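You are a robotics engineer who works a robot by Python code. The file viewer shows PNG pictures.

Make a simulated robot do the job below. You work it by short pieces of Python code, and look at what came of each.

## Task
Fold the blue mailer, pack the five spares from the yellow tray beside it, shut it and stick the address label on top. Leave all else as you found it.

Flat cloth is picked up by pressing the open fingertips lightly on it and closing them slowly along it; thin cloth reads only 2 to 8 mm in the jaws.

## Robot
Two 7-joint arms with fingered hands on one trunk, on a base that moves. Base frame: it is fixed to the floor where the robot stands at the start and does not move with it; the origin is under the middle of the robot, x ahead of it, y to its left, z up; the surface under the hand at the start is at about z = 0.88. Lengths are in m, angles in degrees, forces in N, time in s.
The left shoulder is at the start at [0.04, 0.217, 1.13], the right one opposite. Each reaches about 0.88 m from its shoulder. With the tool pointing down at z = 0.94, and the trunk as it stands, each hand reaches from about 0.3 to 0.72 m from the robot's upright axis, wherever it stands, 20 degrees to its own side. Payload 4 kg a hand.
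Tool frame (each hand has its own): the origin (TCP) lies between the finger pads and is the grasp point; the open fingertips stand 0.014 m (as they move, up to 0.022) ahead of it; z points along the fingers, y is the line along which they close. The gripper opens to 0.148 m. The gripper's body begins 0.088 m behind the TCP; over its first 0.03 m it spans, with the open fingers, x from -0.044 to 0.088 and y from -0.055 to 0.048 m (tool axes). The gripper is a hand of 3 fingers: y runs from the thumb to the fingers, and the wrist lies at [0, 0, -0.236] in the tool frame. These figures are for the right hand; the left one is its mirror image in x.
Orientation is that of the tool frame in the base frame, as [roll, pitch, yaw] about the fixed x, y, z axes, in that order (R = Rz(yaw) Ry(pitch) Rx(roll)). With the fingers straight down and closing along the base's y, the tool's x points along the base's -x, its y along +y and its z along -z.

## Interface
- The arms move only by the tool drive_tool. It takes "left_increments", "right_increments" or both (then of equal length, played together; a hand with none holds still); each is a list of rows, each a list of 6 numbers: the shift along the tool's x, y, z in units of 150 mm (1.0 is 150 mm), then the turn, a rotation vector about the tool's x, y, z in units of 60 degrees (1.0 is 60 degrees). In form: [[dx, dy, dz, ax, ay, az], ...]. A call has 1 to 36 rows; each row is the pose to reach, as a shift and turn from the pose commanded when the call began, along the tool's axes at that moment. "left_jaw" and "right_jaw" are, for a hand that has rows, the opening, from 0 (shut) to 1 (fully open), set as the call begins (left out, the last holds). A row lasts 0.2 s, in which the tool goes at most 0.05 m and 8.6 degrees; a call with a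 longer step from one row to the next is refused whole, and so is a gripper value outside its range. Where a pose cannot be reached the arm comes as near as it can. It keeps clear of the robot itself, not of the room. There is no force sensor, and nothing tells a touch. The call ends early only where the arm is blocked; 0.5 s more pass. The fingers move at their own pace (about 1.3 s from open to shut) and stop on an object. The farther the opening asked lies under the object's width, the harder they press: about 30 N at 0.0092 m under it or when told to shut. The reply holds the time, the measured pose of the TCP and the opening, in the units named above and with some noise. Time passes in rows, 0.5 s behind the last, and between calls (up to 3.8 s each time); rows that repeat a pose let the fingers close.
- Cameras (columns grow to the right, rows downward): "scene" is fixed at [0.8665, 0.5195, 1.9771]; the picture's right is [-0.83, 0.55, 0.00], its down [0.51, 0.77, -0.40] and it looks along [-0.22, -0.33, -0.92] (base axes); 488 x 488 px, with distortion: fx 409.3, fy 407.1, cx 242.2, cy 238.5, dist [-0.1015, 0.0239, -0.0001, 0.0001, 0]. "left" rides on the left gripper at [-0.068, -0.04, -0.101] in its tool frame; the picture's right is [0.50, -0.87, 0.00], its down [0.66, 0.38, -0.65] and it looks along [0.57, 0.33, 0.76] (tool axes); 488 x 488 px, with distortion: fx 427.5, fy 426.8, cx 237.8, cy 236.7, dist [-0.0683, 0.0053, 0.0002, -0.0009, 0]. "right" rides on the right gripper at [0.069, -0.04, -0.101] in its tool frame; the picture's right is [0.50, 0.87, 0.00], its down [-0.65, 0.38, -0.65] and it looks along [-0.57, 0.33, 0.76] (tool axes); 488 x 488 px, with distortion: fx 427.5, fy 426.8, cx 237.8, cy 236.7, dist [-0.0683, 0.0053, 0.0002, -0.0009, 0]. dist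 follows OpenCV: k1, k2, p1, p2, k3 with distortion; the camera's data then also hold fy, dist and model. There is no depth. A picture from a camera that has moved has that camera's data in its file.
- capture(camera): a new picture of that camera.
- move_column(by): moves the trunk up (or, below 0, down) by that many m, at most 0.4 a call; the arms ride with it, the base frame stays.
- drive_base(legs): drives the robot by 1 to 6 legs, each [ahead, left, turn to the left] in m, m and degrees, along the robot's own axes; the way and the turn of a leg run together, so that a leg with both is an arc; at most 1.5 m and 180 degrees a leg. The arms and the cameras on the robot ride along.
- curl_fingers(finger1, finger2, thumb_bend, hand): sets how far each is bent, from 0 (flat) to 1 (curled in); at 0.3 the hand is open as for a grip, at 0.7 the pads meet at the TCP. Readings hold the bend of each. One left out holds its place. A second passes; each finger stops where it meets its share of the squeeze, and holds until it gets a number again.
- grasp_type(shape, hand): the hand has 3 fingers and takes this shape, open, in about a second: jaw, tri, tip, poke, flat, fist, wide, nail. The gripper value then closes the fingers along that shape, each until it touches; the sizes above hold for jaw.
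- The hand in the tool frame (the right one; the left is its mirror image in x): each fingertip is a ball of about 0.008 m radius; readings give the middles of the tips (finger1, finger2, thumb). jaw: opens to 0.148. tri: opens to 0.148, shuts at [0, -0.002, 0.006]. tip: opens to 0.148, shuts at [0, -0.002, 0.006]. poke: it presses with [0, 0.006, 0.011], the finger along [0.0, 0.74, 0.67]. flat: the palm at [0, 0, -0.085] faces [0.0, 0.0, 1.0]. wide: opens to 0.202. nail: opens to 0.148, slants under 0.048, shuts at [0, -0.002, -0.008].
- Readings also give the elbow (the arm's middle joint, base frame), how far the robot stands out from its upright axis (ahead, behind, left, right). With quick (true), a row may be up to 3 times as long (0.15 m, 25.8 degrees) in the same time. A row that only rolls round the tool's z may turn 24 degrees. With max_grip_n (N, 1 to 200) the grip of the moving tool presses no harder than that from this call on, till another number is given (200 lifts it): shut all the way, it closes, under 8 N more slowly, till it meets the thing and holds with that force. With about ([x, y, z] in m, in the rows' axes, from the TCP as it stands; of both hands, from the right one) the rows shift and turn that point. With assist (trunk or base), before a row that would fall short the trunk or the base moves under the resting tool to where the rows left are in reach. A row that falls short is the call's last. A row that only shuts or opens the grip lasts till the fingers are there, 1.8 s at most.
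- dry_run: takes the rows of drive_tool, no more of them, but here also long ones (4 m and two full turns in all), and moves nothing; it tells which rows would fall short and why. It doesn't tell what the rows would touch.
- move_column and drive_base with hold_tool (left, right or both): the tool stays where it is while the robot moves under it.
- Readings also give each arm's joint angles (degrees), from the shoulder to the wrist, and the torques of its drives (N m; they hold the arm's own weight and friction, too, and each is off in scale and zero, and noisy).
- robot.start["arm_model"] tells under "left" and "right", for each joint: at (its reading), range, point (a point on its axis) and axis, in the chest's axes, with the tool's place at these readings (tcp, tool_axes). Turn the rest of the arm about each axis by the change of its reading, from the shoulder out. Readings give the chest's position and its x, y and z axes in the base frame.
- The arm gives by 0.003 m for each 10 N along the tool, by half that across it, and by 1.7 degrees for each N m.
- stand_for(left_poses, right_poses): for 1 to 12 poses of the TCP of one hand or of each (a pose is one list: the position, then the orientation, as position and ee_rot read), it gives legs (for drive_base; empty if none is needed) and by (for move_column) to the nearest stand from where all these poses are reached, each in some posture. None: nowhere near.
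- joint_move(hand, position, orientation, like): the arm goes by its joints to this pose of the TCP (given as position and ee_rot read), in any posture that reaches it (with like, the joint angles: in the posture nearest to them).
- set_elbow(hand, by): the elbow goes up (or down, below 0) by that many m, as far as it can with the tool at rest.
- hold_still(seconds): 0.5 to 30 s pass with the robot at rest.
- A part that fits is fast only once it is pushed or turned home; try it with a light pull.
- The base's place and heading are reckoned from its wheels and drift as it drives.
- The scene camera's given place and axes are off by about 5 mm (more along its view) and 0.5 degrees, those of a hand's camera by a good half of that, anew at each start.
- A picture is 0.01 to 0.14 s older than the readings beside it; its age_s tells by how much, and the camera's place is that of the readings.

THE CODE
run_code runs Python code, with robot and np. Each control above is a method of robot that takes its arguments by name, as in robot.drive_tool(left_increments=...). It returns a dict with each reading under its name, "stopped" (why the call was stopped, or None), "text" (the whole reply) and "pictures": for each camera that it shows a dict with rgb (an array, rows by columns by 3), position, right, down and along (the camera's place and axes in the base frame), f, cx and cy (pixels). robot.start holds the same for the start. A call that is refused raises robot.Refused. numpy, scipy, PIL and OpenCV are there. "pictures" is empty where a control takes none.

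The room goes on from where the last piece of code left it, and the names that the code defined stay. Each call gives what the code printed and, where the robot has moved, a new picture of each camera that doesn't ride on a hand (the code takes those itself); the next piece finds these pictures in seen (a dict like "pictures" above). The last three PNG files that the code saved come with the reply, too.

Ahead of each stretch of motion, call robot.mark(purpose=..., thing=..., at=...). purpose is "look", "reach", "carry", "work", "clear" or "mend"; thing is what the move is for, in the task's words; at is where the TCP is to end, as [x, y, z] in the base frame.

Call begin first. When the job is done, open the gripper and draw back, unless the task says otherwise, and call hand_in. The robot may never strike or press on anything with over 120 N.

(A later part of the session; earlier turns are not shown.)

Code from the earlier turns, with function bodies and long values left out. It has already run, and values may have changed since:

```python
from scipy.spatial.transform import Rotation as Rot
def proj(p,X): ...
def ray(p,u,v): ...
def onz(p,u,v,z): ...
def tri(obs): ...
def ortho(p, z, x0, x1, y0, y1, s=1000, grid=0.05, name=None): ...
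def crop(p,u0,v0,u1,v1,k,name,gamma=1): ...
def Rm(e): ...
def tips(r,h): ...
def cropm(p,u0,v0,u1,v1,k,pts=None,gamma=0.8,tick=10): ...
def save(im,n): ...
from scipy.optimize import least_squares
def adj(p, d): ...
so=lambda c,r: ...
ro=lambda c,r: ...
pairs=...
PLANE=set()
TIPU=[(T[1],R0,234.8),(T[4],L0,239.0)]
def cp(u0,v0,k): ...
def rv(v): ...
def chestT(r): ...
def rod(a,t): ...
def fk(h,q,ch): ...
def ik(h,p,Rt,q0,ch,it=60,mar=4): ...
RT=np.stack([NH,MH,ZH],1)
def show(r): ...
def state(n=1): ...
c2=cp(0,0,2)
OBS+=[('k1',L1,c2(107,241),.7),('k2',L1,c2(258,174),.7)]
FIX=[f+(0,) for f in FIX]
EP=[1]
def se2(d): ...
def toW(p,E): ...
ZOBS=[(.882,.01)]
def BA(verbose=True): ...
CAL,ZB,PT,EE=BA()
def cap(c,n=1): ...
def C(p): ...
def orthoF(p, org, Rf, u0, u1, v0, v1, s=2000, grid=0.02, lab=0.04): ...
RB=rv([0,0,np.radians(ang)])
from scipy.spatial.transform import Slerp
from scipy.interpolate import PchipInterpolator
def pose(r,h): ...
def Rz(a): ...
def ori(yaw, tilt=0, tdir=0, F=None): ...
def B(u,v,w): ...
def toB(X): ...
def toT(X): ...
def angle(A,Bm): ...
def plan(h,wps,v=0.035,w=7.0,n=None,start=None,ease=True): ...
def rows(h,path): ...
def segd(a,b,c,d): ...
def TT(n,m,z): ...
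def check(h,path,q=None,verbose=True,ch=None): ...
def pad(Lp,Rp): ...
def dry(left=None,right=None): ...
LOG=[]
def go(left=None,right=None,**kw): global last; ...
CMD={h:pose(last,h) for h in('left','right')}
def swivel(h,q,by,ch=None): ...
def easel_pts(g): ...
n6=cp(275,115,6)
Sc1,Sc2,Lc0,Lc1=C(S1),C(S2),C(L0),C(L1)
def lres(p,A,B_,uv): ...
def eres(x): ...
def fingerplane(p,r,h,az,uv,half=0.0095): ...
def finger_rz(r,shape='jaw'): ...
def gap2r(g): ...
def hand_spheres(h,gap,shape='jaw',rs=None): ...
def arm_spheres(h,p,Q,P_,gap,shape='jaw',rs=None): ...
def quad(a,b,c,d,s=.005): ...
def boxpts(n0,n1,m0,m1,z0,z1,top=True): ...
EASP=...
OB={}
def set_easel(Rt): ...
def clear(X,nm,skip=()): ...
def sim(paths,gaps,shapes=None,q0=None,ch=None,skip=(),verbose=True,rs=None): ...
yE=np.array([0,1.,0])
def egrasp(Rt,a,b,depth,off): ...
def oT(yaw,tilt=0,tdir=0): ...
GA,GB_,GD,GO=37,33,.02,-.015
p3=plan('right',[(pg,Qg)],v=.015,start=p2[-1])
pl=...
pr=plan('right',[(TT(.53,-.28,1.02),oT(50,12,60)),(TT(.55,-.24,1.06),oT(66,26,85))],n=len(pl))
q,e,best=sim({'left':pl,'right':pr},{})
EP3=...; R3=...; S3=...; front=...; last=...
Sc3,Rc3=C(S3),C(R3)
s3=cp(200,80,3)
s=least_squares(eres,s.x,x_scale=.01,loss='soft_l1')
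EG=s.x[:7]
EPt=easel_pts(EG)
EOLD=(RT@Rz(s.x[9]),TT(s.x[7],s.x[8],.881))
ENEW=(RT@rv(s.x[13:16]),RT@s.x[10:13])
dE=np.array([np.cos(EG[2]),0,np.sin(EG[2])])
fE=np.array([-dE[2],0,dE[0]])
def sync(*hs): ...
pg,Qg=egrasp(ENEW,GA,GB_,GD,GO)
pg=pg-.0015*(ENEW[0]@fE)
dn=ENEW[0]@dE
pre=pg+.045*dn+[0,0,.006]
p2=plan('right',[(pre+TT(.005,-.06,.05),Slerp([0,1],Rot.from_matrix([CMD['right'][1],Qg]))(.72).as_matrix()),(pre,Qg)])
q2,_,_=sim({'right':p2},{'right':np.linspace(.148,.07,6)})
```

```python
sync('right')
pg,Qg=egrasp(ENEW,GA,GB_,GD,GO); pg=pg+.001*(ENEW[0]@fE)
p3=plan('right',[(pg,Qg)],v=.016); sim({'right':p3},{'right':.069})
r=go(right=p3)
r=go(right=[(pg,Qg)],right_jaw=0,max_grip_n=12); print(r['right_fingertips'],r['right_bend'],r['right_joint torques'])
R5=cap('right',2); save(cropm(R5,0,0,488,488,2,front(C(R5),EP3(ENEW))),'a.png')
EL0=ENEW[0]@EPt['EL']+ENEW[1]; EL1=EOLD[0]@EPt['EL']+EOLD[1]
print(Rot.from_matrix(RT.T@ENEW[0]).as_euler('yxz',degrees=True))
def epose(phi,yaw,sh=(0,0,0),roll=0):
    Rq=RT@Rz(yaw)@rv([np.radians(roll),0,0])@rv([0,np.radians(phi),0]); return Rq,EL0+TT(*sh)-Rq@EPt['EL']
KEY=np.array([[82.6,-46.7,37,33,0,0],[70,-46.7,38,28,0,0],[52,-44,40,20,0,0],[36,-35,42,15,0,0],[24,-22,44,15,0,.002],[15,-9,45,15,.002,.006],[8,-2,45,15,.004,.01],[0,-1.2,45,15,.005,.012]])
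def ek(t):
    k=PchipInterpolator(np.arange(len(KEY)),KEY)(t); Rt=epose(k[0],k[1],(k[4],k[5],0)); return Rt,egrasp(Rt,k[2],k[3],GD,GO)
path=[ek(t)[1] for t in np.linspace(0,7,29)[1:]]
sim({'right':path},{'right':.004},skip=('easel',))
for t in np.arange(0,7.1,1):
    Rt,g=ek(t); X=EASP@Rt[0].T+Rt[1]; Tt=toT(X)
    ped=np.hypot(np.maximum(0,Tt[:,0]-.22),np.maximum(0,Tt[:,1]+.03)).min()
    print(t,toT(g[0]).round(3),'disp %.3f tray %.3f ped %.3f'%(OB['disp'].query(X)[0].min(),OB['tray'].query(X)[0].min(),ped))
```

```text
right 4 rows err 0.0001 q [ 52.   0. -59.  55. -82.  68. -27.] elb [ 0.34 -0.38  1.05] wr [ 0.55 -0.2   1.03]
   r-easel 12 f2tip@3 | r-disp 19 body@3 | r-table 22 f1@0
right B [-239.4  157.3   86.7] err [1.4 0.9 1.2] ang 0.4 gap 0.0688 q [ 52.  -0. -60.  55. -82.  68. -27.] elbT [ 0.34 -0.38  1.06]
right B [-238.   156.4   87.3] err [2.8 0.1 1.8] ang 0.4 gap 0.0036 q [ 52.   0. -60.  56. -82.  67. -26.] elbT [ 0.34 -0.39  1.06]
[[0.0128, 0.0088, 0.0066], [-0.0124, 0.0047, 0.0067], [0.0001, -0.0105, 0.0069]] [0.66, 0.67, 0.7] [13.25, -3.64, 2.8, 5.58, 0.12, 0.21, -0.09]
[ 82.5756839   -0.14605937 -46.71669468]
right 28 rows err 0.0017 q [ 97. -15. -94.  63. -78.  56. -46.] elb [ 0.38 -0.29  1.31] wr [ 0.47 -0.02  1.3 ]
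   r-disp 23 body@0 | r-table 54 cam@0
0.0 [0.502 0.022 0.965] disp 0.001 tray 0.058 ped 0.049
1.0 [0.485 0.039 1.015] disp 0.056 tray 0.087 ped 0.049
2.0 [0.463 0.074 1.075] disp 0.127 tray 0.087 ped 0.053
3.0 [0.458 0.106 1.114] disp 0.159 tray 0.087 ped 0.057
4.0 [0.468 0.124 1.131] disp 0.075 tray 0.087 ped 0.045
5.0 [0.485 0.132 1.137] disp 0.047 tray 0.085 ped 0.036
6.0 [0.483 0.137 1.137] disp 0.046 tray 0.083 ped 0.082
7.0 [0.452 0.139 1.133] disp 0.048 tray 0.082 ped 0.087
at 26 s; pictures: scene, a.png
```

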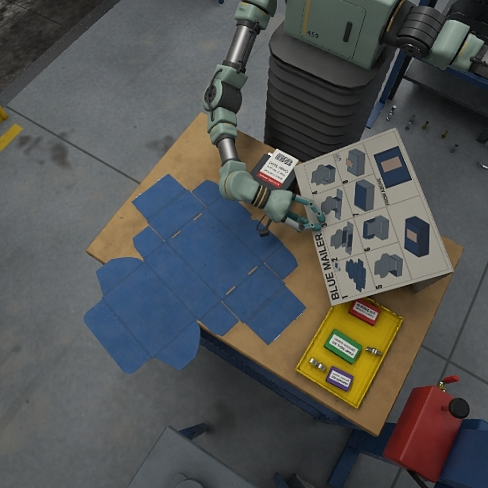

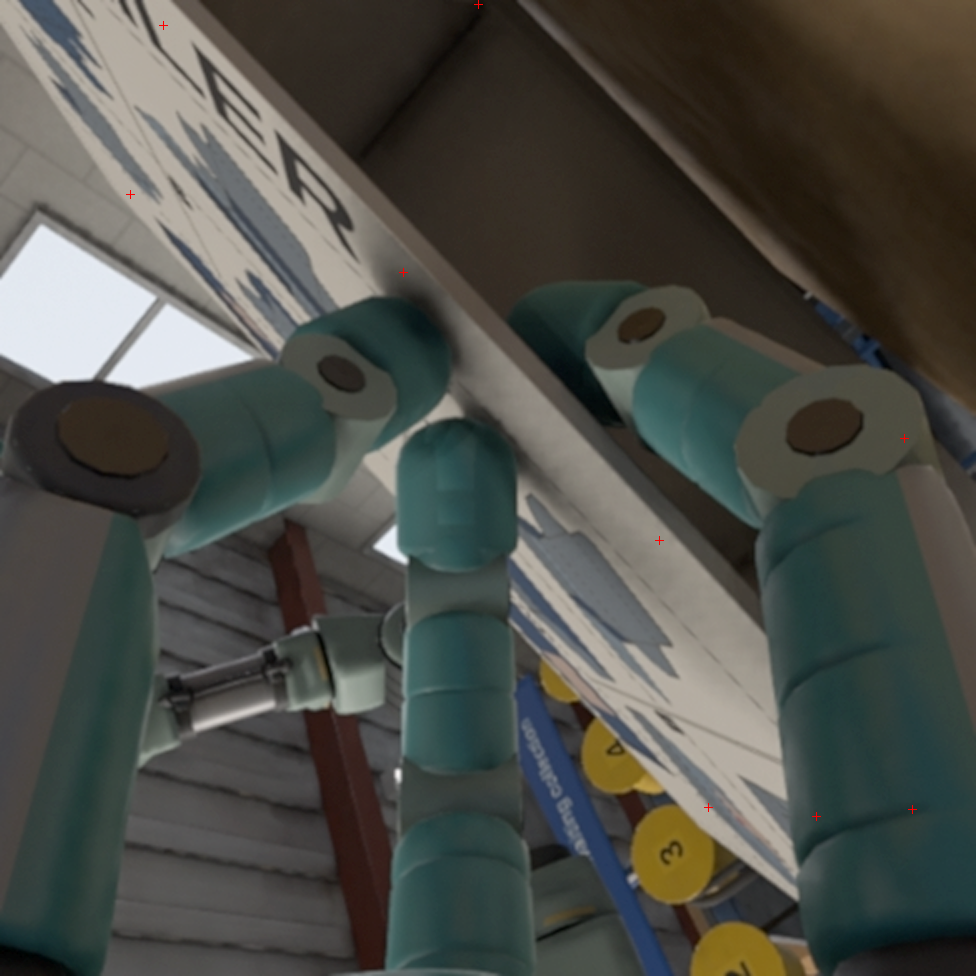

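```python
def ease(t0,t1,n):
    vel=np.minimum(1,np.minimum(np.arange(n)+.9,n-np.arange(n)-.3)/1.8); return t0+(t1-t0)*np.cumsum(vel)/vel.sum()
path=[ek(t)[1] for t in ease(0,2.6,12)]
if dry(right=path):
    robot.mark(purpose='mend',thing='tipped instruction stand',at=[float(x) for x in ek(7)[1][0]])
    r=go(right=path,max_grip_n=16); print(r['right_fingertips'])
    S4=cap('scene',3); save(cropm(S4,200,80,488,400,3,front(C(S4),EP3(ek(2.6)[0]))),'b.png')
    R5=cap('right',2); save(cropm(R5,0,0,488,488,2,front(C(R5),EP3(ek(2.6)[0]))),'a.png')
```

```text
DRY: ok
right B [-300.7  216.2  221.5] err [1.  0.2 1. ] ang 0.2 gap 0.0024 q [  70.   -2.  -70.   83. -109.   56.   10.] elbT [ 0.39 -0.37  1.15]
[[0.0103, 0.0065, 0.0047], [-0.0064, 0.0036, 0.0046], [0.0001, -0.0059, 0.0049]]
at 28 s; pictures: scene, b.png, a.png
```

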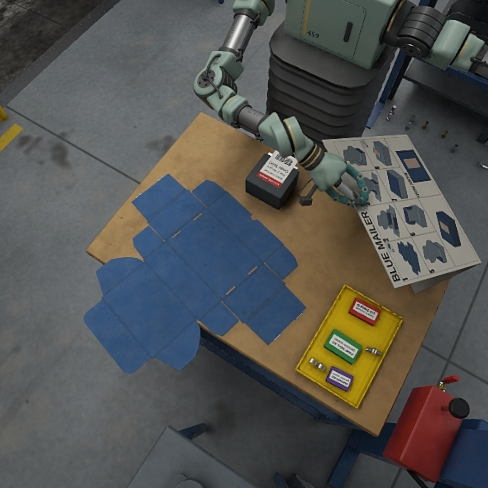

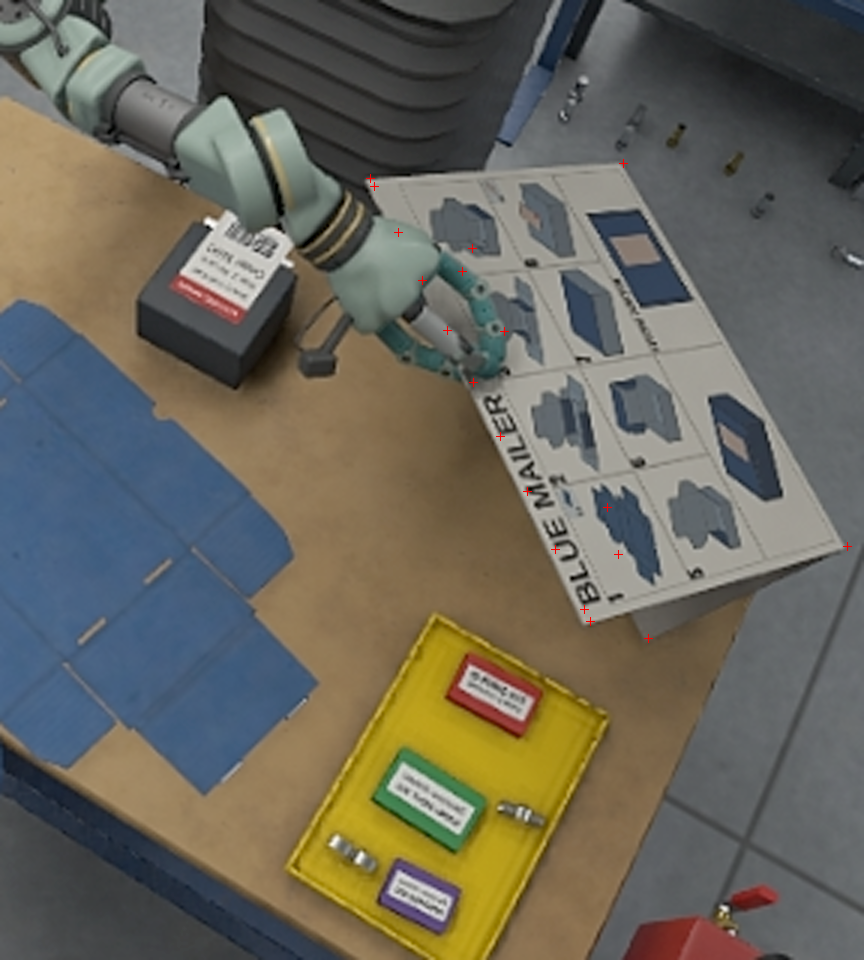

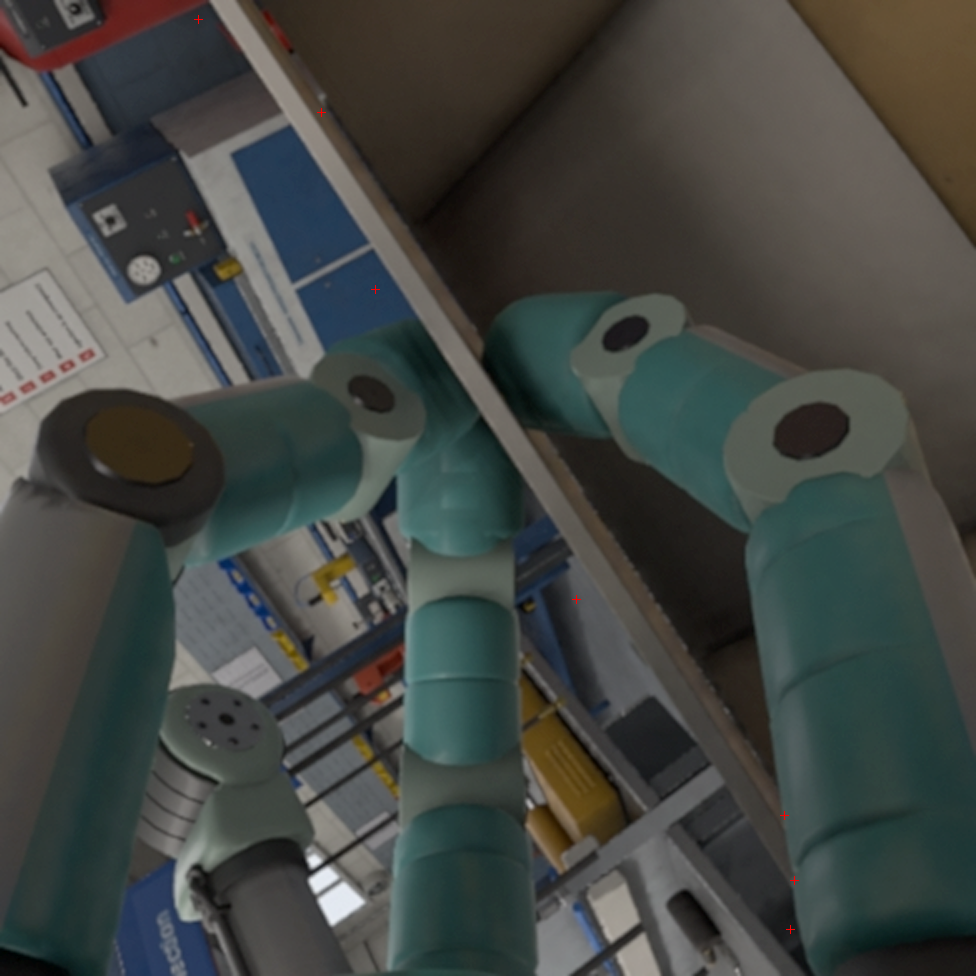

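```python
path=[ek(t)[1] for t in ease(2.6,5.6,14)]
if dry(right=path):
    r=go(right=path); print(r['right_fingertips'])
    S4=cap('scene',3); save(cropm(S4,200,80,488,400,3,front(C(S4),EP3(ek(5.6)[0]))),'b.png')
    R5=cap('right',2); save(cropm(R5,0,0,488,488,2,front(C(R5),EP3(ek(5.6)[0]))),'a.png')
```

```text
DRY: ok
right B [-280.1  265.3  256.9] err [2.9 2.8 0.3] ang 0.4 gap 0.0024 q [ 88. -20. -74.  42. -92.  79. -60.] elbT [ 0.37 -0.25  1.26]
[[0.0103, 0.0065, 0.0047], [-0.0048, 0.004, 0.0045], [-0.0009, -0.0052, 0.0043]]
at 32 s; pictures: scene, b.png, a.png
```

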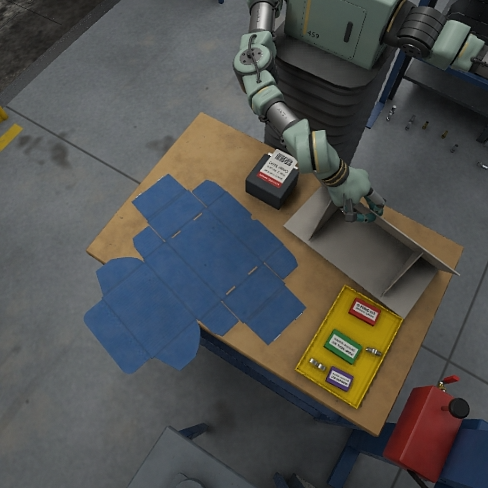

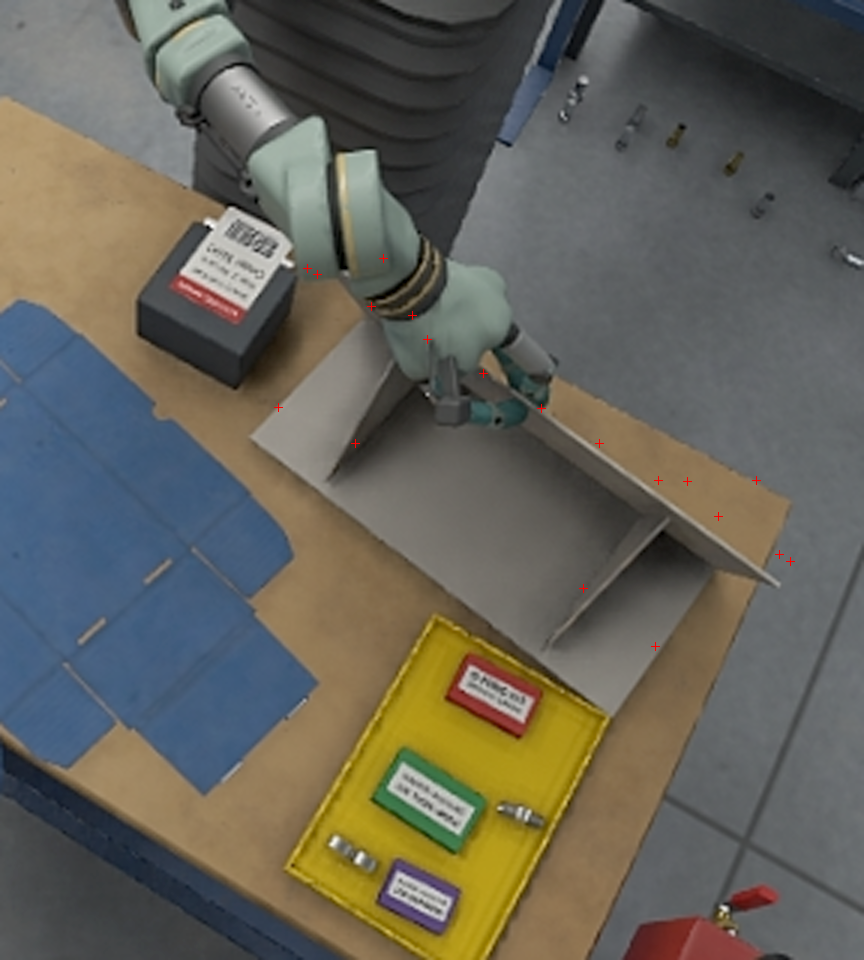

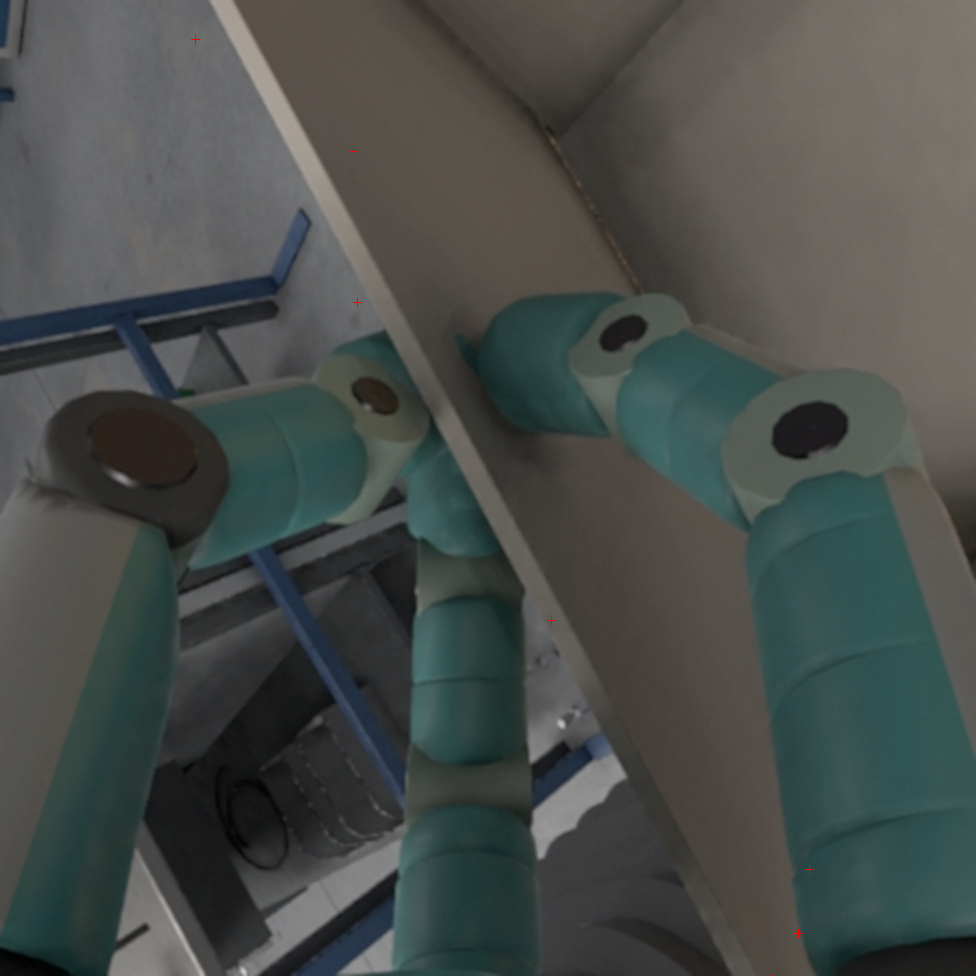

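```python
def fit_easel(pts,lines,Rt0,flat=False):
    def f(x):
        Rq=rv(x[3:])@Rt0[0]; tq=Rt0[1]+x[:3]; r=[]
        for n,p,uv in pts: r+=list(proj(p,Rq@EPt[n]+tq)-uv)
        for a_,b_,p,uv in lines: r.append(lres(p,Rq@EPt[a_]+tq,Rq@EPt[b_]+tq,uv)*.3)
        if flat: r+=[x[2]/.0005,x[3]/.001,x[4]/.001]
        return np.array(r)
    s=least_squares(f,np.zeros(6),x_scale=.01); print(f(s.x).round(1)); Rt=(rv(s.x[3:])@Rt0[0],Rt0[1]+s.x[:3])
    print('pitch roll yaw',Rot.from_matrix(RT.T@Rt[0]).as_euler('yxz',degrees=True).round(1))
    for n in('FL','FR','EL','ER','TL','TR'): print(n,toT(Rt[0]@EPt[n]+Rt[1]).round(3),'old',toT(EOLD[0]@EPt[n]+EOLD[1]).round(3))
    return Rt
Sc4=C(S4); Rc5=C(R5)
ECUR=fit_easel([(n,Sc4,s3(*q)) for n,q in dict(ER=(250,438),GBR=(329,480),GBL=(546,650),GTL=(668,520),TL=(780,584),EL=(610,716)).items()],[('TL','TR',Rc5,c2(225,0)),('TL','TR',Rc5,c2(735,960)),('FL','FR',Rc5,c2(548,132)),('FL','FR',Rc5,c2(640,292))],EOLD)
p,Q=pose(last,'right'); print('grasp in easel frame',(ECUR[0].T@(p-ECUR[1])).round(3),[(ECUR[0].T@(p-ECUR[1]))@e for e in(dE,fE)],toT(p))
```

```text
[ 1.  -0.  -1.1  0.8 -1.1  0.1  1.4 -1.3 -0.6  0.6  0.2  0.   0.1 -0.
 -0.3 -0.3]
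pitch roll yaw [-2.9 -0.  -9.2]
FL [0.399 0.385 0.872] old [0.324 0.36  0.881]
FR [ 0.332 -0.028  0.873] old [ 0.315 -0.058  0.881]
EL [0.587 0.355 0.882] old [0.514 0.357 0.881]
ER [ 0.52  -0.059  0.882] old [ 0.505 -0.062  0.881]
TL [0.534 0.363 1.143] old [0.474 0.357 1.145]
TR [ 0.467 -0.05   1.143] old [ 0.466 -0.061  1.145]
grasp in easel frame [ 0.144 -0.021  0.258] [np.float64(0.29553478471314), np.float64(0.0030180695789072723)] [0.49134367 0.13739541 1.1376    ]
at 32 s; pictures: none, as the robot has not moved
```

```python
p,Q=CMD['right']
path=plan('right',[(p+TT(-.008,0,.005),Rz(2)@Q),(p+TT(-.038,.0,.005),Rz(10.5)@Q),(p+TT(-.041,.0,0),Rz(10.5)@Q)],v=.01,w=2)
sim({'right':path},{'right':.003},skip=('easel',))
if dry(right=path):
    r=go(right=path); print(r['right_fingertips'])
    S4=cap('scene',3); save(cropm(S4,200,80,488,400,3,front(C(S4),EP3(EOLD))),'b.png')
```

```text
right 8 rows err 0.0028 q [ 93. -19. -90.  47. -69.  75. -69.] elb [ 0.38 -0.26  1.29] wr [ 0.52 -0.02  1.3 ]
   
DRY: ok
right B [-322.3  254.7  258.3] err [0.4 2.3 1.7] ang 0.2 gap 0.0024 q [ 88. -21. -75.  44. -90.  84. -68.] elbT [ 0.37 -0.25  1.26]
[[0.0088, 0.0057, 0.0045], [-0.0059, 0.0033, 0.0048], [-0.0009, -0.0052, 0.0043]]
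at 35 s; pictures: scene, b.png
```

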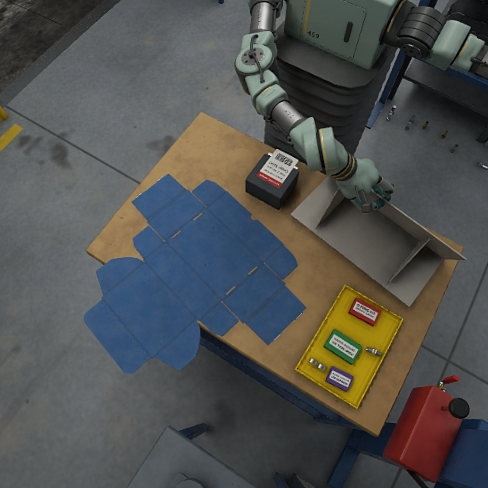

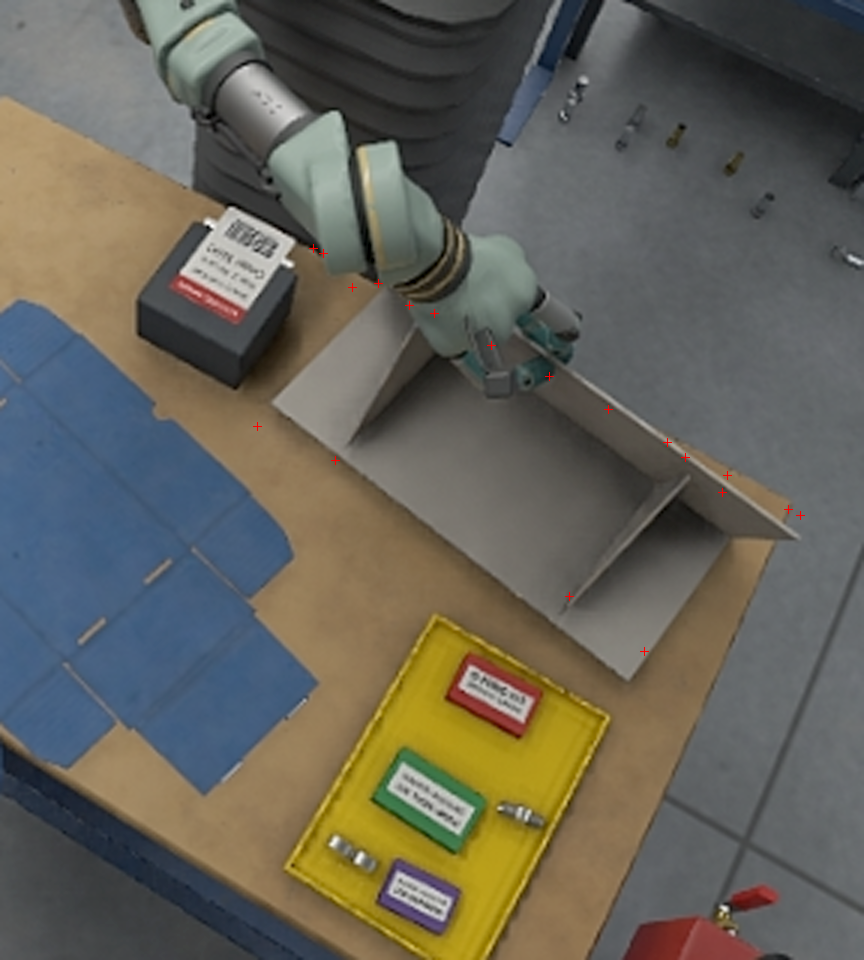

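```python
Sc4=C(S4)
ECUR=fit_easel([(n,Sc4,s3(*q)) for n,q in dict(ER=(272,403),GBR=(347,446),GBL=(561,612),GTL=(689,479),TL=(801,539),EL=(629,681)).items()],[],EOLD,flat=True); set_easel(ECUR)
sync('right'); p,Q=CMD['right']; up=ECUR[0]@dE
path=[(p,Q)]*2+plan('right',[(p+.03*up-.01*Q[:,2],Q),(p+.065*up+TT(0,-.06,.01),Q),(TT(.50,-.14,1.23),oT(85,30,95)),(TT(.48,-.33,1.14),oT(50,10,90))],v=.04)
q,e,b=sim({'right':path},{'right':[.02,.04,.05]})
if dry(right=path):
    robot.mark(purpose='clear',thing='instruction stand',at=[float(x) for x in path[-1][0]])
    r=go(right=path,right_jaw=.3)
    S5=cap('scene',3)
    save(orthoF(C(S5),TT(0,0,0),RT,-.6,1.6,-2.2,0,s=450,grid=.2,lab=.2),'b.png')
```

```text
[ 0.9  0.8  0.2  0.6  1.1 -0.7 -0.  -0.4 -2.6  2.4  1.  -2.5  0.2  0.1
 -0.4]
pitch roll yaw [-0.  -0.  -8.6]
FL [0.351 0.384 0.881] old [0.324 0.36  0.881]
FR [ 0.289 -0.03   0.881] old [ 0.315 -0.058  0.881]
EL [0.54  0.356 0.881] old [0.514 0.357 0.881]
ER [ 0.477 -0.058  0.881] old [ 0.505 -0.062  0.881]
TL [0.5   0.362 1.145] old [0.474 0.357 1.145]
TR [ 0.437 -0.052  1.145] old [ 0.466 -0.061  1.145]
right 29 rows err 0.0050 q [ 130.   30. -132.  104.  -71.   69.   73.] elb [ 0.3  -0.57  1.47] wr [ 0.48 -0.37  1.37]
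   r-easel -2 f1tip@0
DRY: ok
right B [-173.3 -190.2  257.8] err [ 1.5 -0.  -1.5] ang 0.2 gap 0.0441 q [ 102.   38.  -89.  104. -108.  105.   73.] elbT [ 0.34 -0.61  1.33]
at 43 s; pictures: scene, b.png
```

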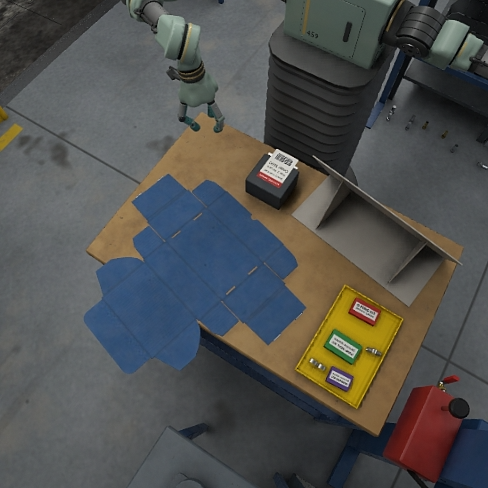

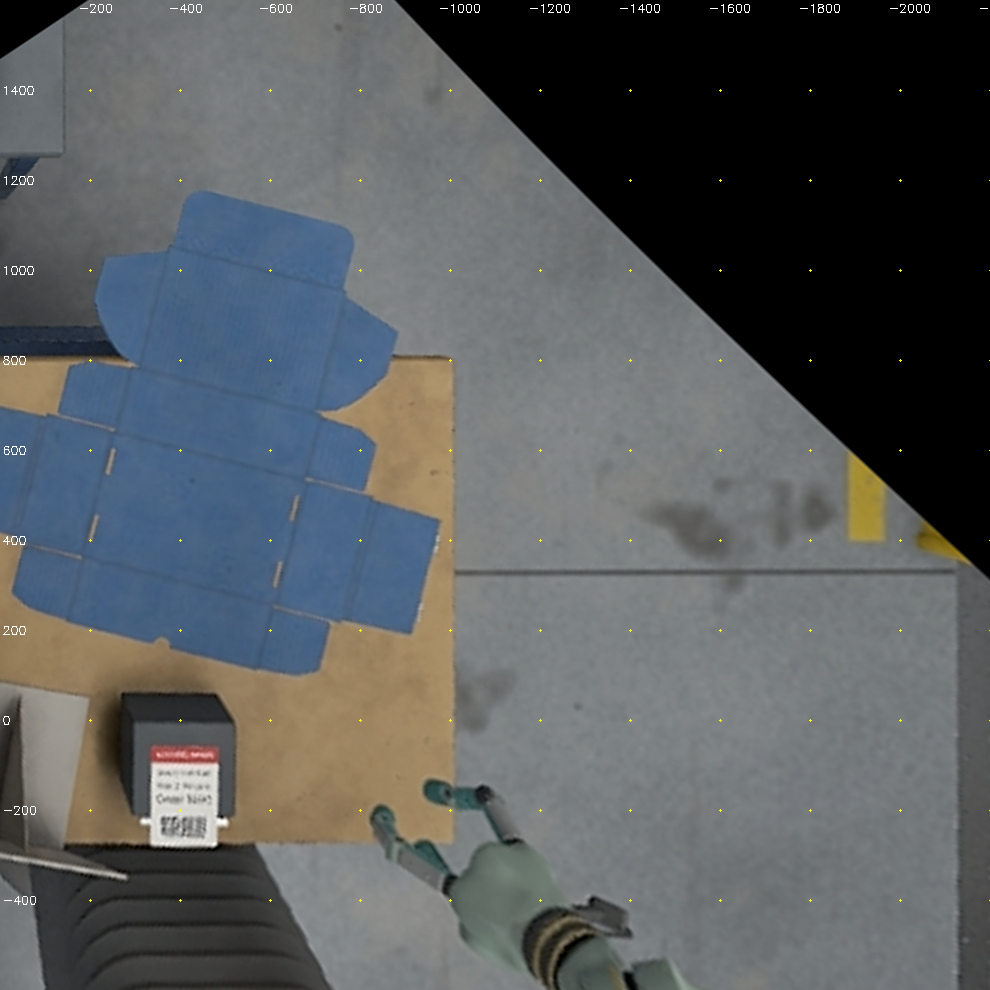

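```python
def base_now():
    x,y,hd=last['robot x, y, heading']; t=toT([x,y,0]); return np.array([t[0],t[1],hd-24.4])
def base_sim(legs,b=None):
    b=base_now() if b is None else np.array(b,float); out=[b.copy()]
    for a,l,t in legs:
        for i in range(40):
            th=np.radians(b[2]+t/80); b=b+[(a*np.cos(th)-l*np.sin(th))/40,(a*np.sin(th)+l*np.cos(th))/40,t/40]; out.append(b.copy())
    return np.array(out)
def base_check(legs):
    tr=base_sim(legs); b0=tr[0]; ch=chestT(last)
    dt=np.hypot(np.maximum(0,np.maximum(.298-tr[:,0],tr[:,0]-.89)),np.maximum(0,np.maximum(-.503-tr[:,1],tr[:,1]-.427)))
    best={}
    for h in CMD:
        p,Q,P_,_=fk(h,last[h+'_joint angles'],ch); X,nm=arm_spheres(h,p,Q,P_,last[h+'_finger_gap'])
        rel=(toT(X[:,:3])-[b0[0],b0[1],0])@Rz(b0[2])
        for b in tr[::2]:
            Y=np.c_[(rel@Rz(b[2]).T+[b[0],b[1],0])@RT.T,X[:,3]]
            for k,(d,w) in clear(Y,nm).items():
                if d<best.get((h,k),(9,))[0]: best[(h,k)]=(round(d,3),w)
    print('end',tr[-1].round(3),'min table dist',dt[5:].min().round(3),{k:v for k,v in best.items() if v[0]<.15}); return tr
legs=[[-.035,-.30,0],[-.04,-.56,89.8],[0,-.44,0]]
tr=base_check(legs)
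```

```text
end [ 0.736 -0.877 90.   ] min table dist 0.305 {}
at 43 s; pictures: none, as the robot has not moved
```

```python
legs=[[-.035,-.30,0],[-.04,-.56,89.8],[0,-.455,0]]
robot.mark(purpose='reach',thing='blue mailer',at=[float(x) for x in TT(.885,-.395,1.14)])
last=robot.drive_base(legs=legs); show(last); print(base_now()); sync()
EP[0]=2; EE=np.vstack([EE,np.zeros(3)])
S6=cap('scene',4); R6=cap('right',3); L6=cap('left',3); st6=last
T6=np.vstack([tips(st6,'right'),tips(st6,'left')]); uv=proj(C(S6),T6); print(uv.round(1))
save(cropm(S6,0,0,300,300,4,uv),'a.png')
save(cropm(R6,0,0,488,488,2,front(C(R6),np.array([PT[k] for k in pairs]))),'b.png')
save(cropm(L6,0,0,488,488,2),'c.png')
```

```text
t 51.1 stopped None
left [0.3006, -0.3875, 1.2908] [153.7, 37.6, -81.3] gap 0.0386 jaw [0.59, 0.59, 0.6] 
   q [152.9, 92.7, -110.7, 99.0, -144.9, 112.3, -132.5] elbow [0.5077, -0.6908, 1.2735] 
   tips [[-0.024, 0.0141, 0.0059], [0.0237, 0.0144, 0.0056], [-0.0005, -0.0277, 0.0065]] tq [4.97, -15.37, 4.63, 0.27, -0.24, -0.27, 0.08]
right [1.0049, -0.0202, 1.138] [173.5, 7.7, -17.2] gap 0.0441 jaw [0.58, 0.58, 0.58] 
   q [102.4, 38.2, -88.9, 103.6, -107.6, 105.0, 72.8] elbow [1.3205, -0.0393, 1.3328] 
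   tips [[0.026, 0.0142, 0.0053], [-0.0253, 0.0143, 0.0065], [0.0001, -0.0304, 0.0063]] tq [14.62, -0.19, 5.91, -0.95, 0.01, -0.11, -0.13]
robot [1.0691, -0.5159, 112.7] chest [1.061, -0.5131, 1.2692]
[ 0.76049133 -0.91147165 88.3       ]
[[ 54.9 228.8]
 [ 75.4 222. ]
 [ 68.5 243.3]
 [244.6 -35.6]
 [235.2 -31.6]
 [232.5 -20.5]]
at 51 s; pictures: scene, a.png, b.png, c.png
```

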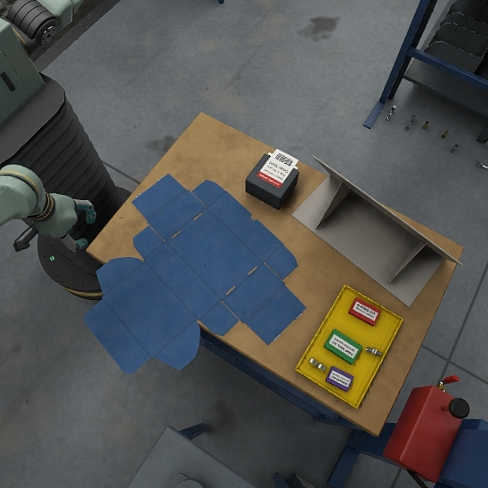

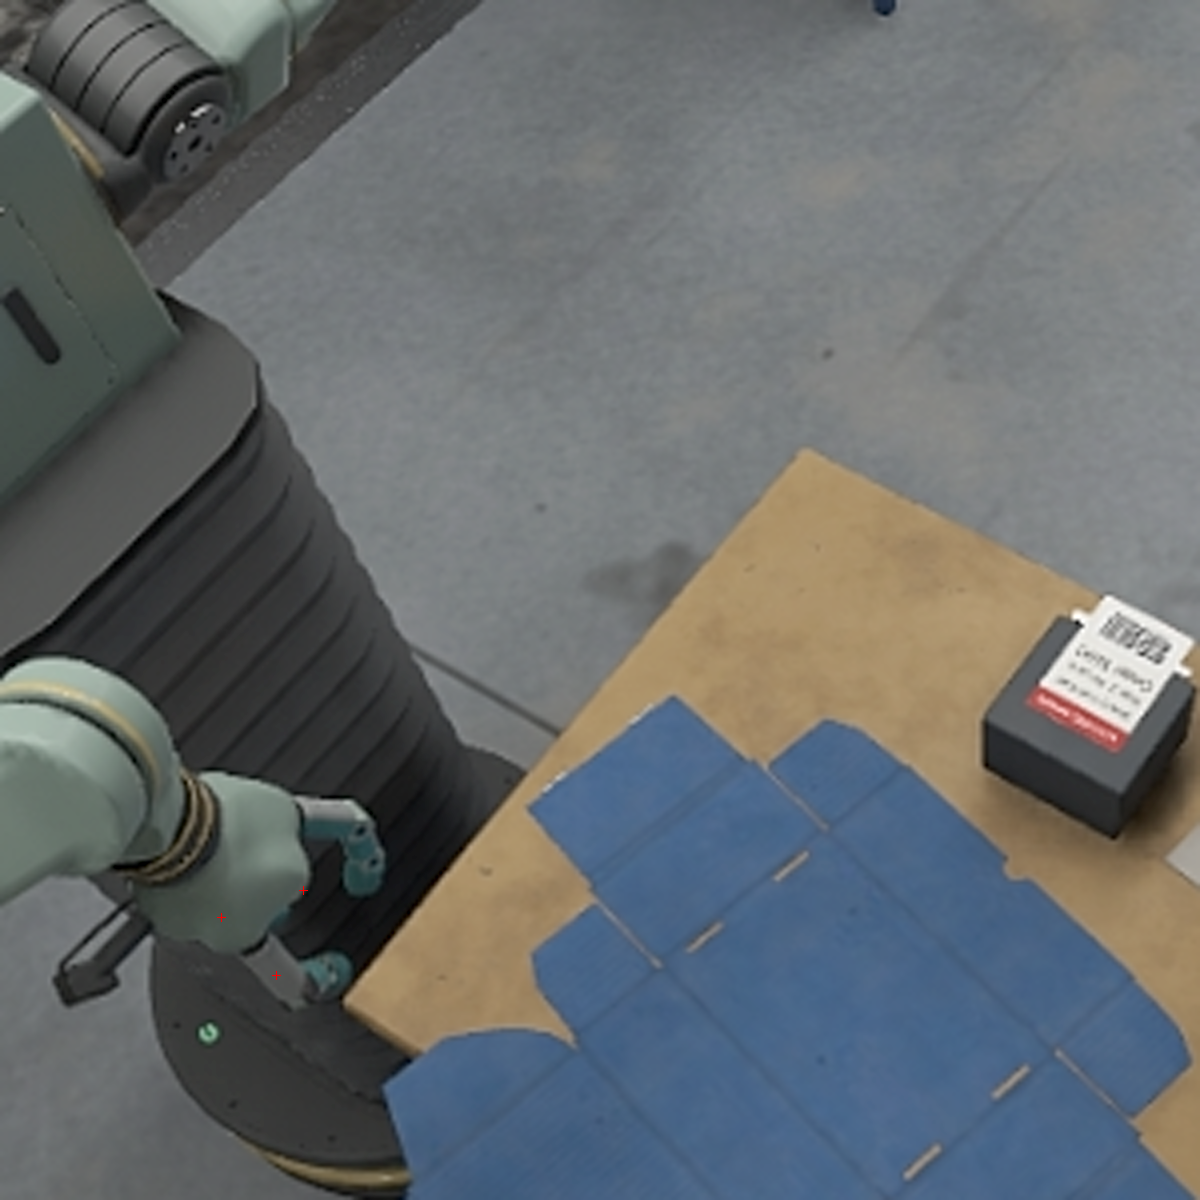

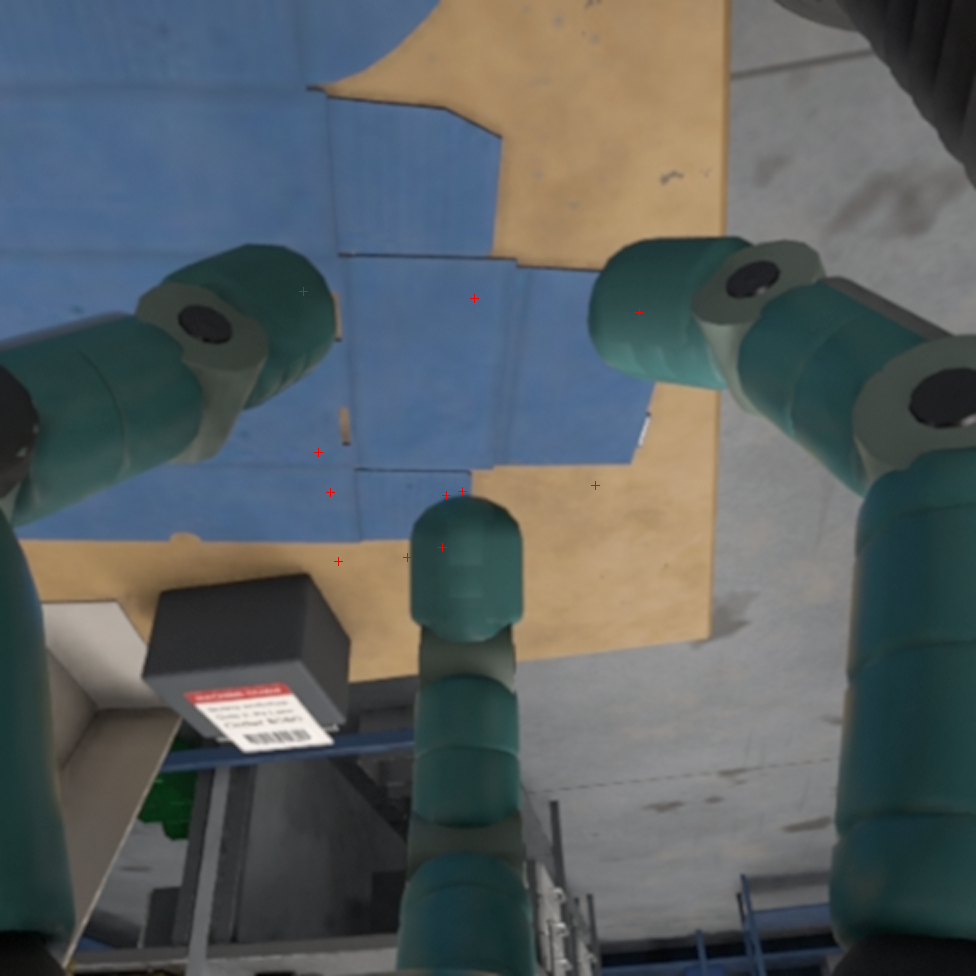

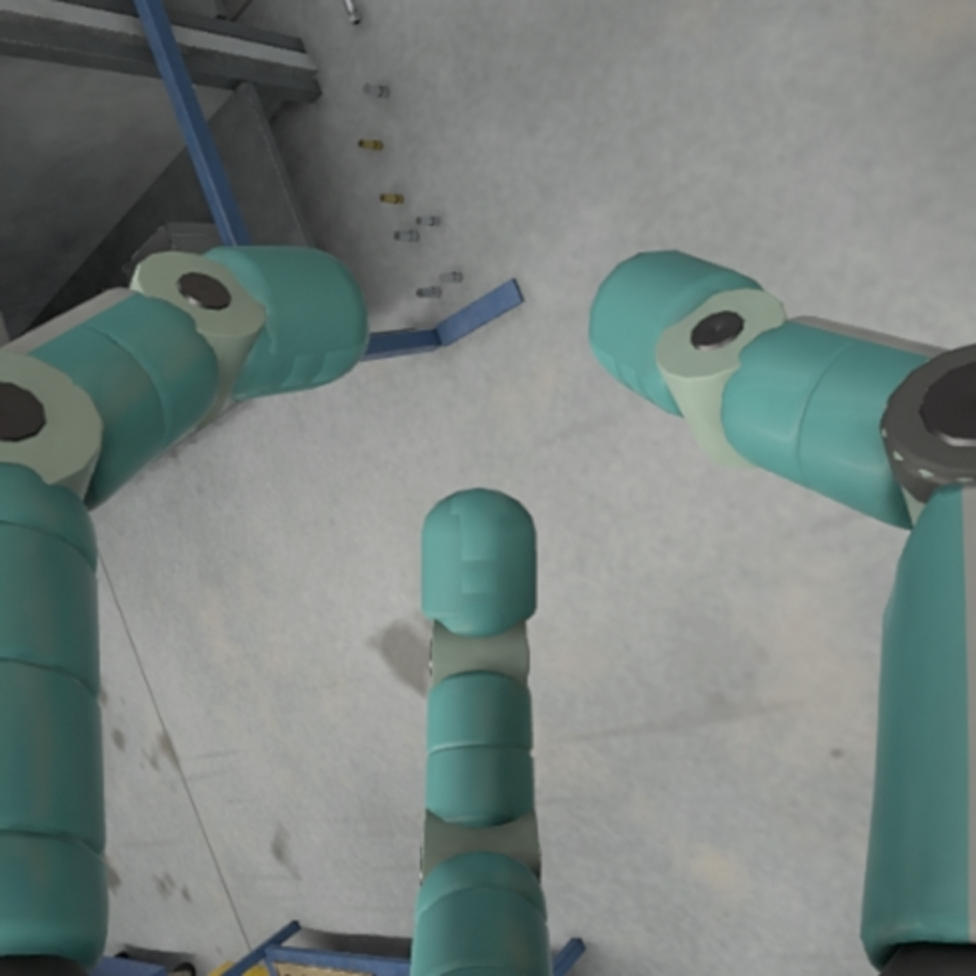

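```python
def BA(verbose=True):
    names=sorted({o[0] for o in OBS}); X0=[]; ne=EP[0]
    for n in names:
        ob=[o for o in OBS if o[0]==n]
        X0.append(PT[n] if n in PT else (onz(C(ob[0][1]),*ob[0][2],ZB) if n in PLANE else tri([(C(o[1]),*o[2]) for o in ob])[0]))
    ci={'scene':0,'right':1,'left':2}; o=19+3*ne
    getE=lambda x: np.insert(x[19:o].reshape(-1,3),1,0,axis=0)
    def res(x):
        D=x[:18].reshape(3,6); z=x[18]; E=getE(x); X=x[o:].reshape(-1,3); r=[]
        r+=list(D[0,:3]/[.005,.005,.008])+list(D[0,3:]/.009)
        for k in(1,2): r+=list(D[k,:3]/.003)+list(D[k,3:]/.005)
        for zz,s in ZOBS: r.append((z-zz)/s)
        r+=list((E/[.1,.1,.1]).ravel())
        cache={}
        def A(p):
            if id(p) not in cache: cache[id(p)]=toW(adj(p,D[ci[p['cam']]]),E[p['ep']])
            return cache[id(p)]
        for n,p,uv,s in OBS: r+=list((proj(A(p),X[names.index(n)])-uv)/s)
        for i,n in enumerate(names):
            if n in PLANE: r.append((X[i,2]-z)/.001)
        for Xf,p,uv,s,e in FIX:
            Rz_,t=se2(E[e]); r+=list((proj(A(p),Rz_@Xf+t)-uv)/s)
        for Xf,p,u in TIPU: r.append((proj(adj(p,D[ci[p['cam']]]),Xf)[0]-u)/1.5)
        return np.array(r)
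    x0=np.r_[CAL['scene'],CAL['right'],CAL['left'],ZB,np.delete(EE,1,0).ravel(),np.ravel(X0)]
    s=least_squares(res,x0,x_scale=0.01,loss='soft_l1')
    D=s.x[:18].reshape(3,6); cov=np.linalg.inv(s.jac.T@s.jac); E=getE(s.x)
    if verbose: print('cost',s.cost,'z',s.x[18],'+-',cov[18,18]**.5); print((D*[1e3,1e3,1e3,57.3,57.3,57.3]).round(2),(E*[1e3,1e3,57.3]).round(2))
    return {k:D[i] for k,i in ci.items()},s.x[18],dict(zip(names,s.x[o:].reshape(-1,3))),E
for n,q in dict(RI2=(631,463),ro2=(493,468),ro1=(517,260),FR=(357,469),BR=(340,255),s1=(345,425),e4=(360,542)).items(): OBS.append((n,R6,c2(*q),0.7))
c40=cp(0,0,4)
FIX+=[(T6[1],S6,c40(363,880),.8,2),(T6[2],S6,c40(335,968),.8,2)]
CAL,ZB,PT,EE=BA()
def W(r):
    if r.get('W'): return r
    Rz_,t=se2(EE[EP[0]]); o=dict(r); o['W']=True; o['raw']=r
    for h in('left','right'):
        o[h+'_position']=Rz_@r[h+'_position']+t; o[h+'_elbow']=Rz_@r[h+'_elbow']+t
        o[h+'_ee_rot']=Rot.from_matrix(Rz_@Rm(r[h+'_ee_rot'])).as_euler('xyz',degrees=True)
    o['chest position']=Rz_@r['chest position']+t; o['chest axes']=np.array(r['chest axes'])@Rz_.T
    x,y,hd=r['robot x, y, heading']; b=Rz_@[x,y,0]+t; o['robot x, y, heading']=[b[0],b[1],hd+np.degrees(EE[EP[0]][2])]
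    return o
def odo(X):
    Rz_,t=se2(EE[EP[0]]); return [float(x) for x in Rz_.T@(np.asarray(X)-t)]
def mark(purpose,thing,at): robot.mark(purpose=purpose,thing=thing,at=odo(at))
def call(f,**kw):
    global last
    last=W(getattr(robot,f)(**kw)); LOG.append(last)
    if last['stopped']: print('STOP',last['stopped'])
    return last
def go(left=None,right=None,**kw):
    if left and right: left,right=pad(left,right)
    if left: kw['left_increments']=rows('left',left)
    if right: kw['right_increments']=rows('right',right)
    r=call('drive_tool',**kw)
    for h,pa in(('left',left),('right',right)):
        if pa:
            CMD[h]=pa[-1]; p,Q=pose(r,h)
            print(h,'B',toB(p).round(1),'err',((p-pa[-1][0])@RB*1000).round(1),'ang %.1f'%angle(Q,pa[-1][1]),'gap',r[h+'_finger_gap'],'q',np.round(r[h+'_joint angles']),'elbT',toT(r[h+'_elbow']).round(2))
    if 'short' in r['text']: print(r['text'][:600])
    return r
last=W(last); sync(); print(base_now())
vv=(PT['BL']-PT['BR']+PT['FL']-PT['FR']); ang=np.degrees(np.arctan2(-vv[0],vv[1])); cen=np.mean([PT[k] for k in('BL','BR','FL','FR')],0); RB=Rz(ang); print(ang,cen,toT(cen))
save(orthoF(C(R6),cen,RB,-.25,.3,-.35,.15),'a.png')
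```

```text
cost 23.30226046199366 z 0.8783961482214321 +- 0.0024536837474530043
[[-2.92  4.49  5.89 -0.41 -0.24 -0.04]
 [ 3.4  -0.88 -0.68  0.16 -0.05  0.28]
 [-1.97  1.43 -0.61 -0.32  0.44  0.21]] [[ 1.240e+00 -6.090e+00  1.000e-02]
 [ 0.000e+00  0.000e+00  0.000e+00]
 [-3.006e+01  6.430e+00  4.600e-01]]
[ 0.74310899 -0.88702027 88.76299488]
9.80703008593254 [0.71154791 0.11404522 0.87857552] [ 0.69510764 -0.19008448  0.87857552]
at 51 s; pictures: a.png
```

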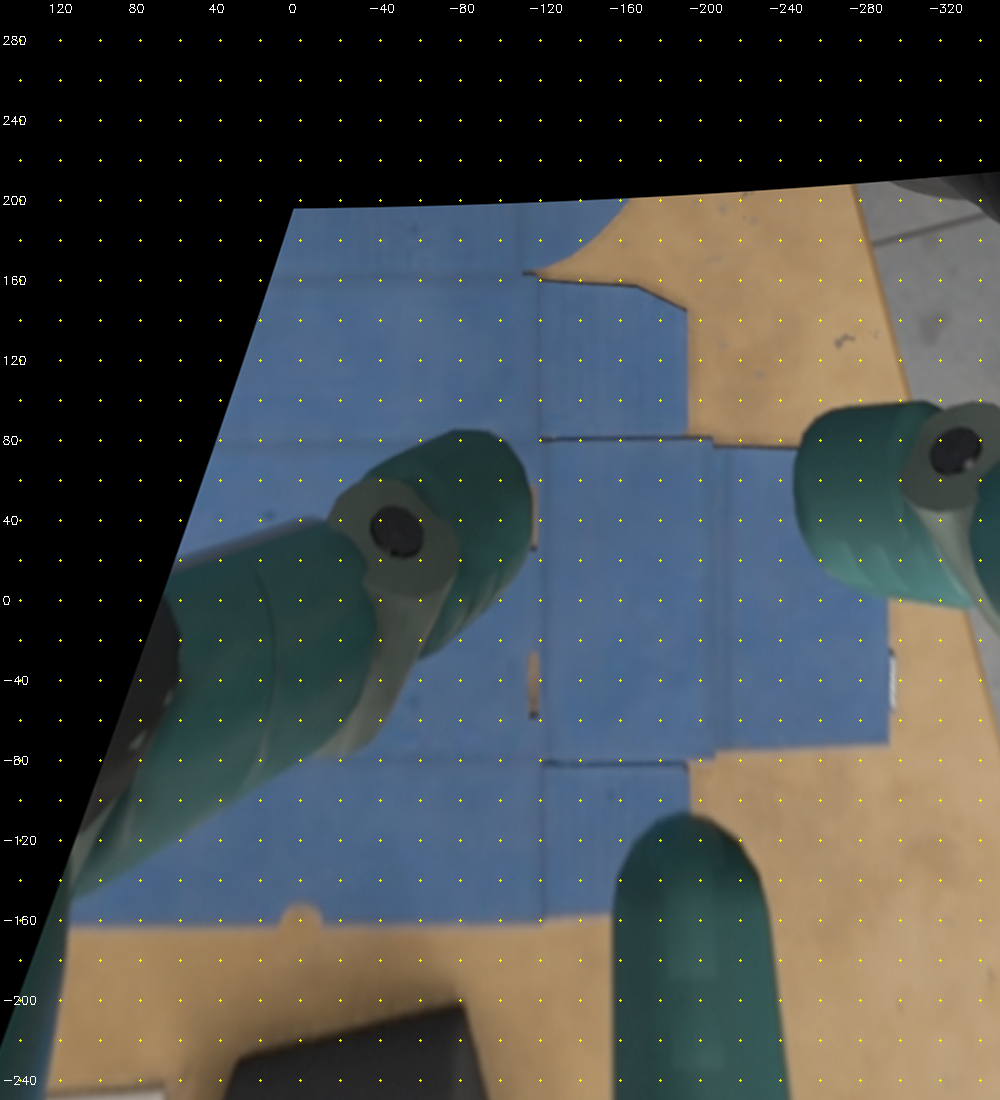

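```python
ZT=ZB-.0017
RF=RT@Rz(89)   # frame the blank is to end in
pl=plan('left',[(TT(.36,-.42,1.22),ori(32,28,-10,RF)),(TT(.60,-.32,1.03),ori(45,8,-10,RF)),(B(0,-70,45),ori(150))],v=.045)
pr=plan('right',[(TT(1.02,-.47,1.10),ori(42,12,60,RF)),(TT(1.05,-.53,1.03),ori(40,15,40,RF))],n=len(pl))
q,e,b=sim({'left':pl,'right':pr},{'left':.06})
if dry(pl,pr):
    mark('reach','base of the blue mailer',B(0,-70,12))
    r=go(pl,pr,left_jaw=.42); sync()
    L7=cap('left',3)
    save(orthoF(C(L7),cen,RB,-.25,.3,-.35,.15),'a.png'); save(cropm(L7,0,0,488,488,2,front(C(L7),np.array([PT[k] for k in pairs]))),'b.png')
```

```text
left 21 rows err 0.0001 q [  87.    6. -110.   49. -104.   86.  -27.] elb [ 0.52 -0.48  1.24] wr [ 0.68 -0.26  1.16]
right 21 rows err 0.0000 q [  90.   78.  -93.  138. -123.   87.   84.] elb [ 1.31 -0.75  1.27] wr [ 1.09 -0.58  1.26]
   l-table 33 f1tip@20
DRY: ok
left B [  1.9 -69.5  45.1] err [1.9 0.5 0.1] ang 0.2 gap 0.0615 q [  86.    7. -107.   50. -108.   88.  -27.] elbT [ 0.52 -0.48  1.24]
right B [ 429.2 -239.5  151. ] err [ 0.1  0.1 -0.4] ang 0.3 gap 0.0441 q [  89.   78.  -91.  138. -123.   89.   85.] elbT [ 1.31 -0.75  1.27]
at 57 s; pictures: scene, a.png, b.png
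```

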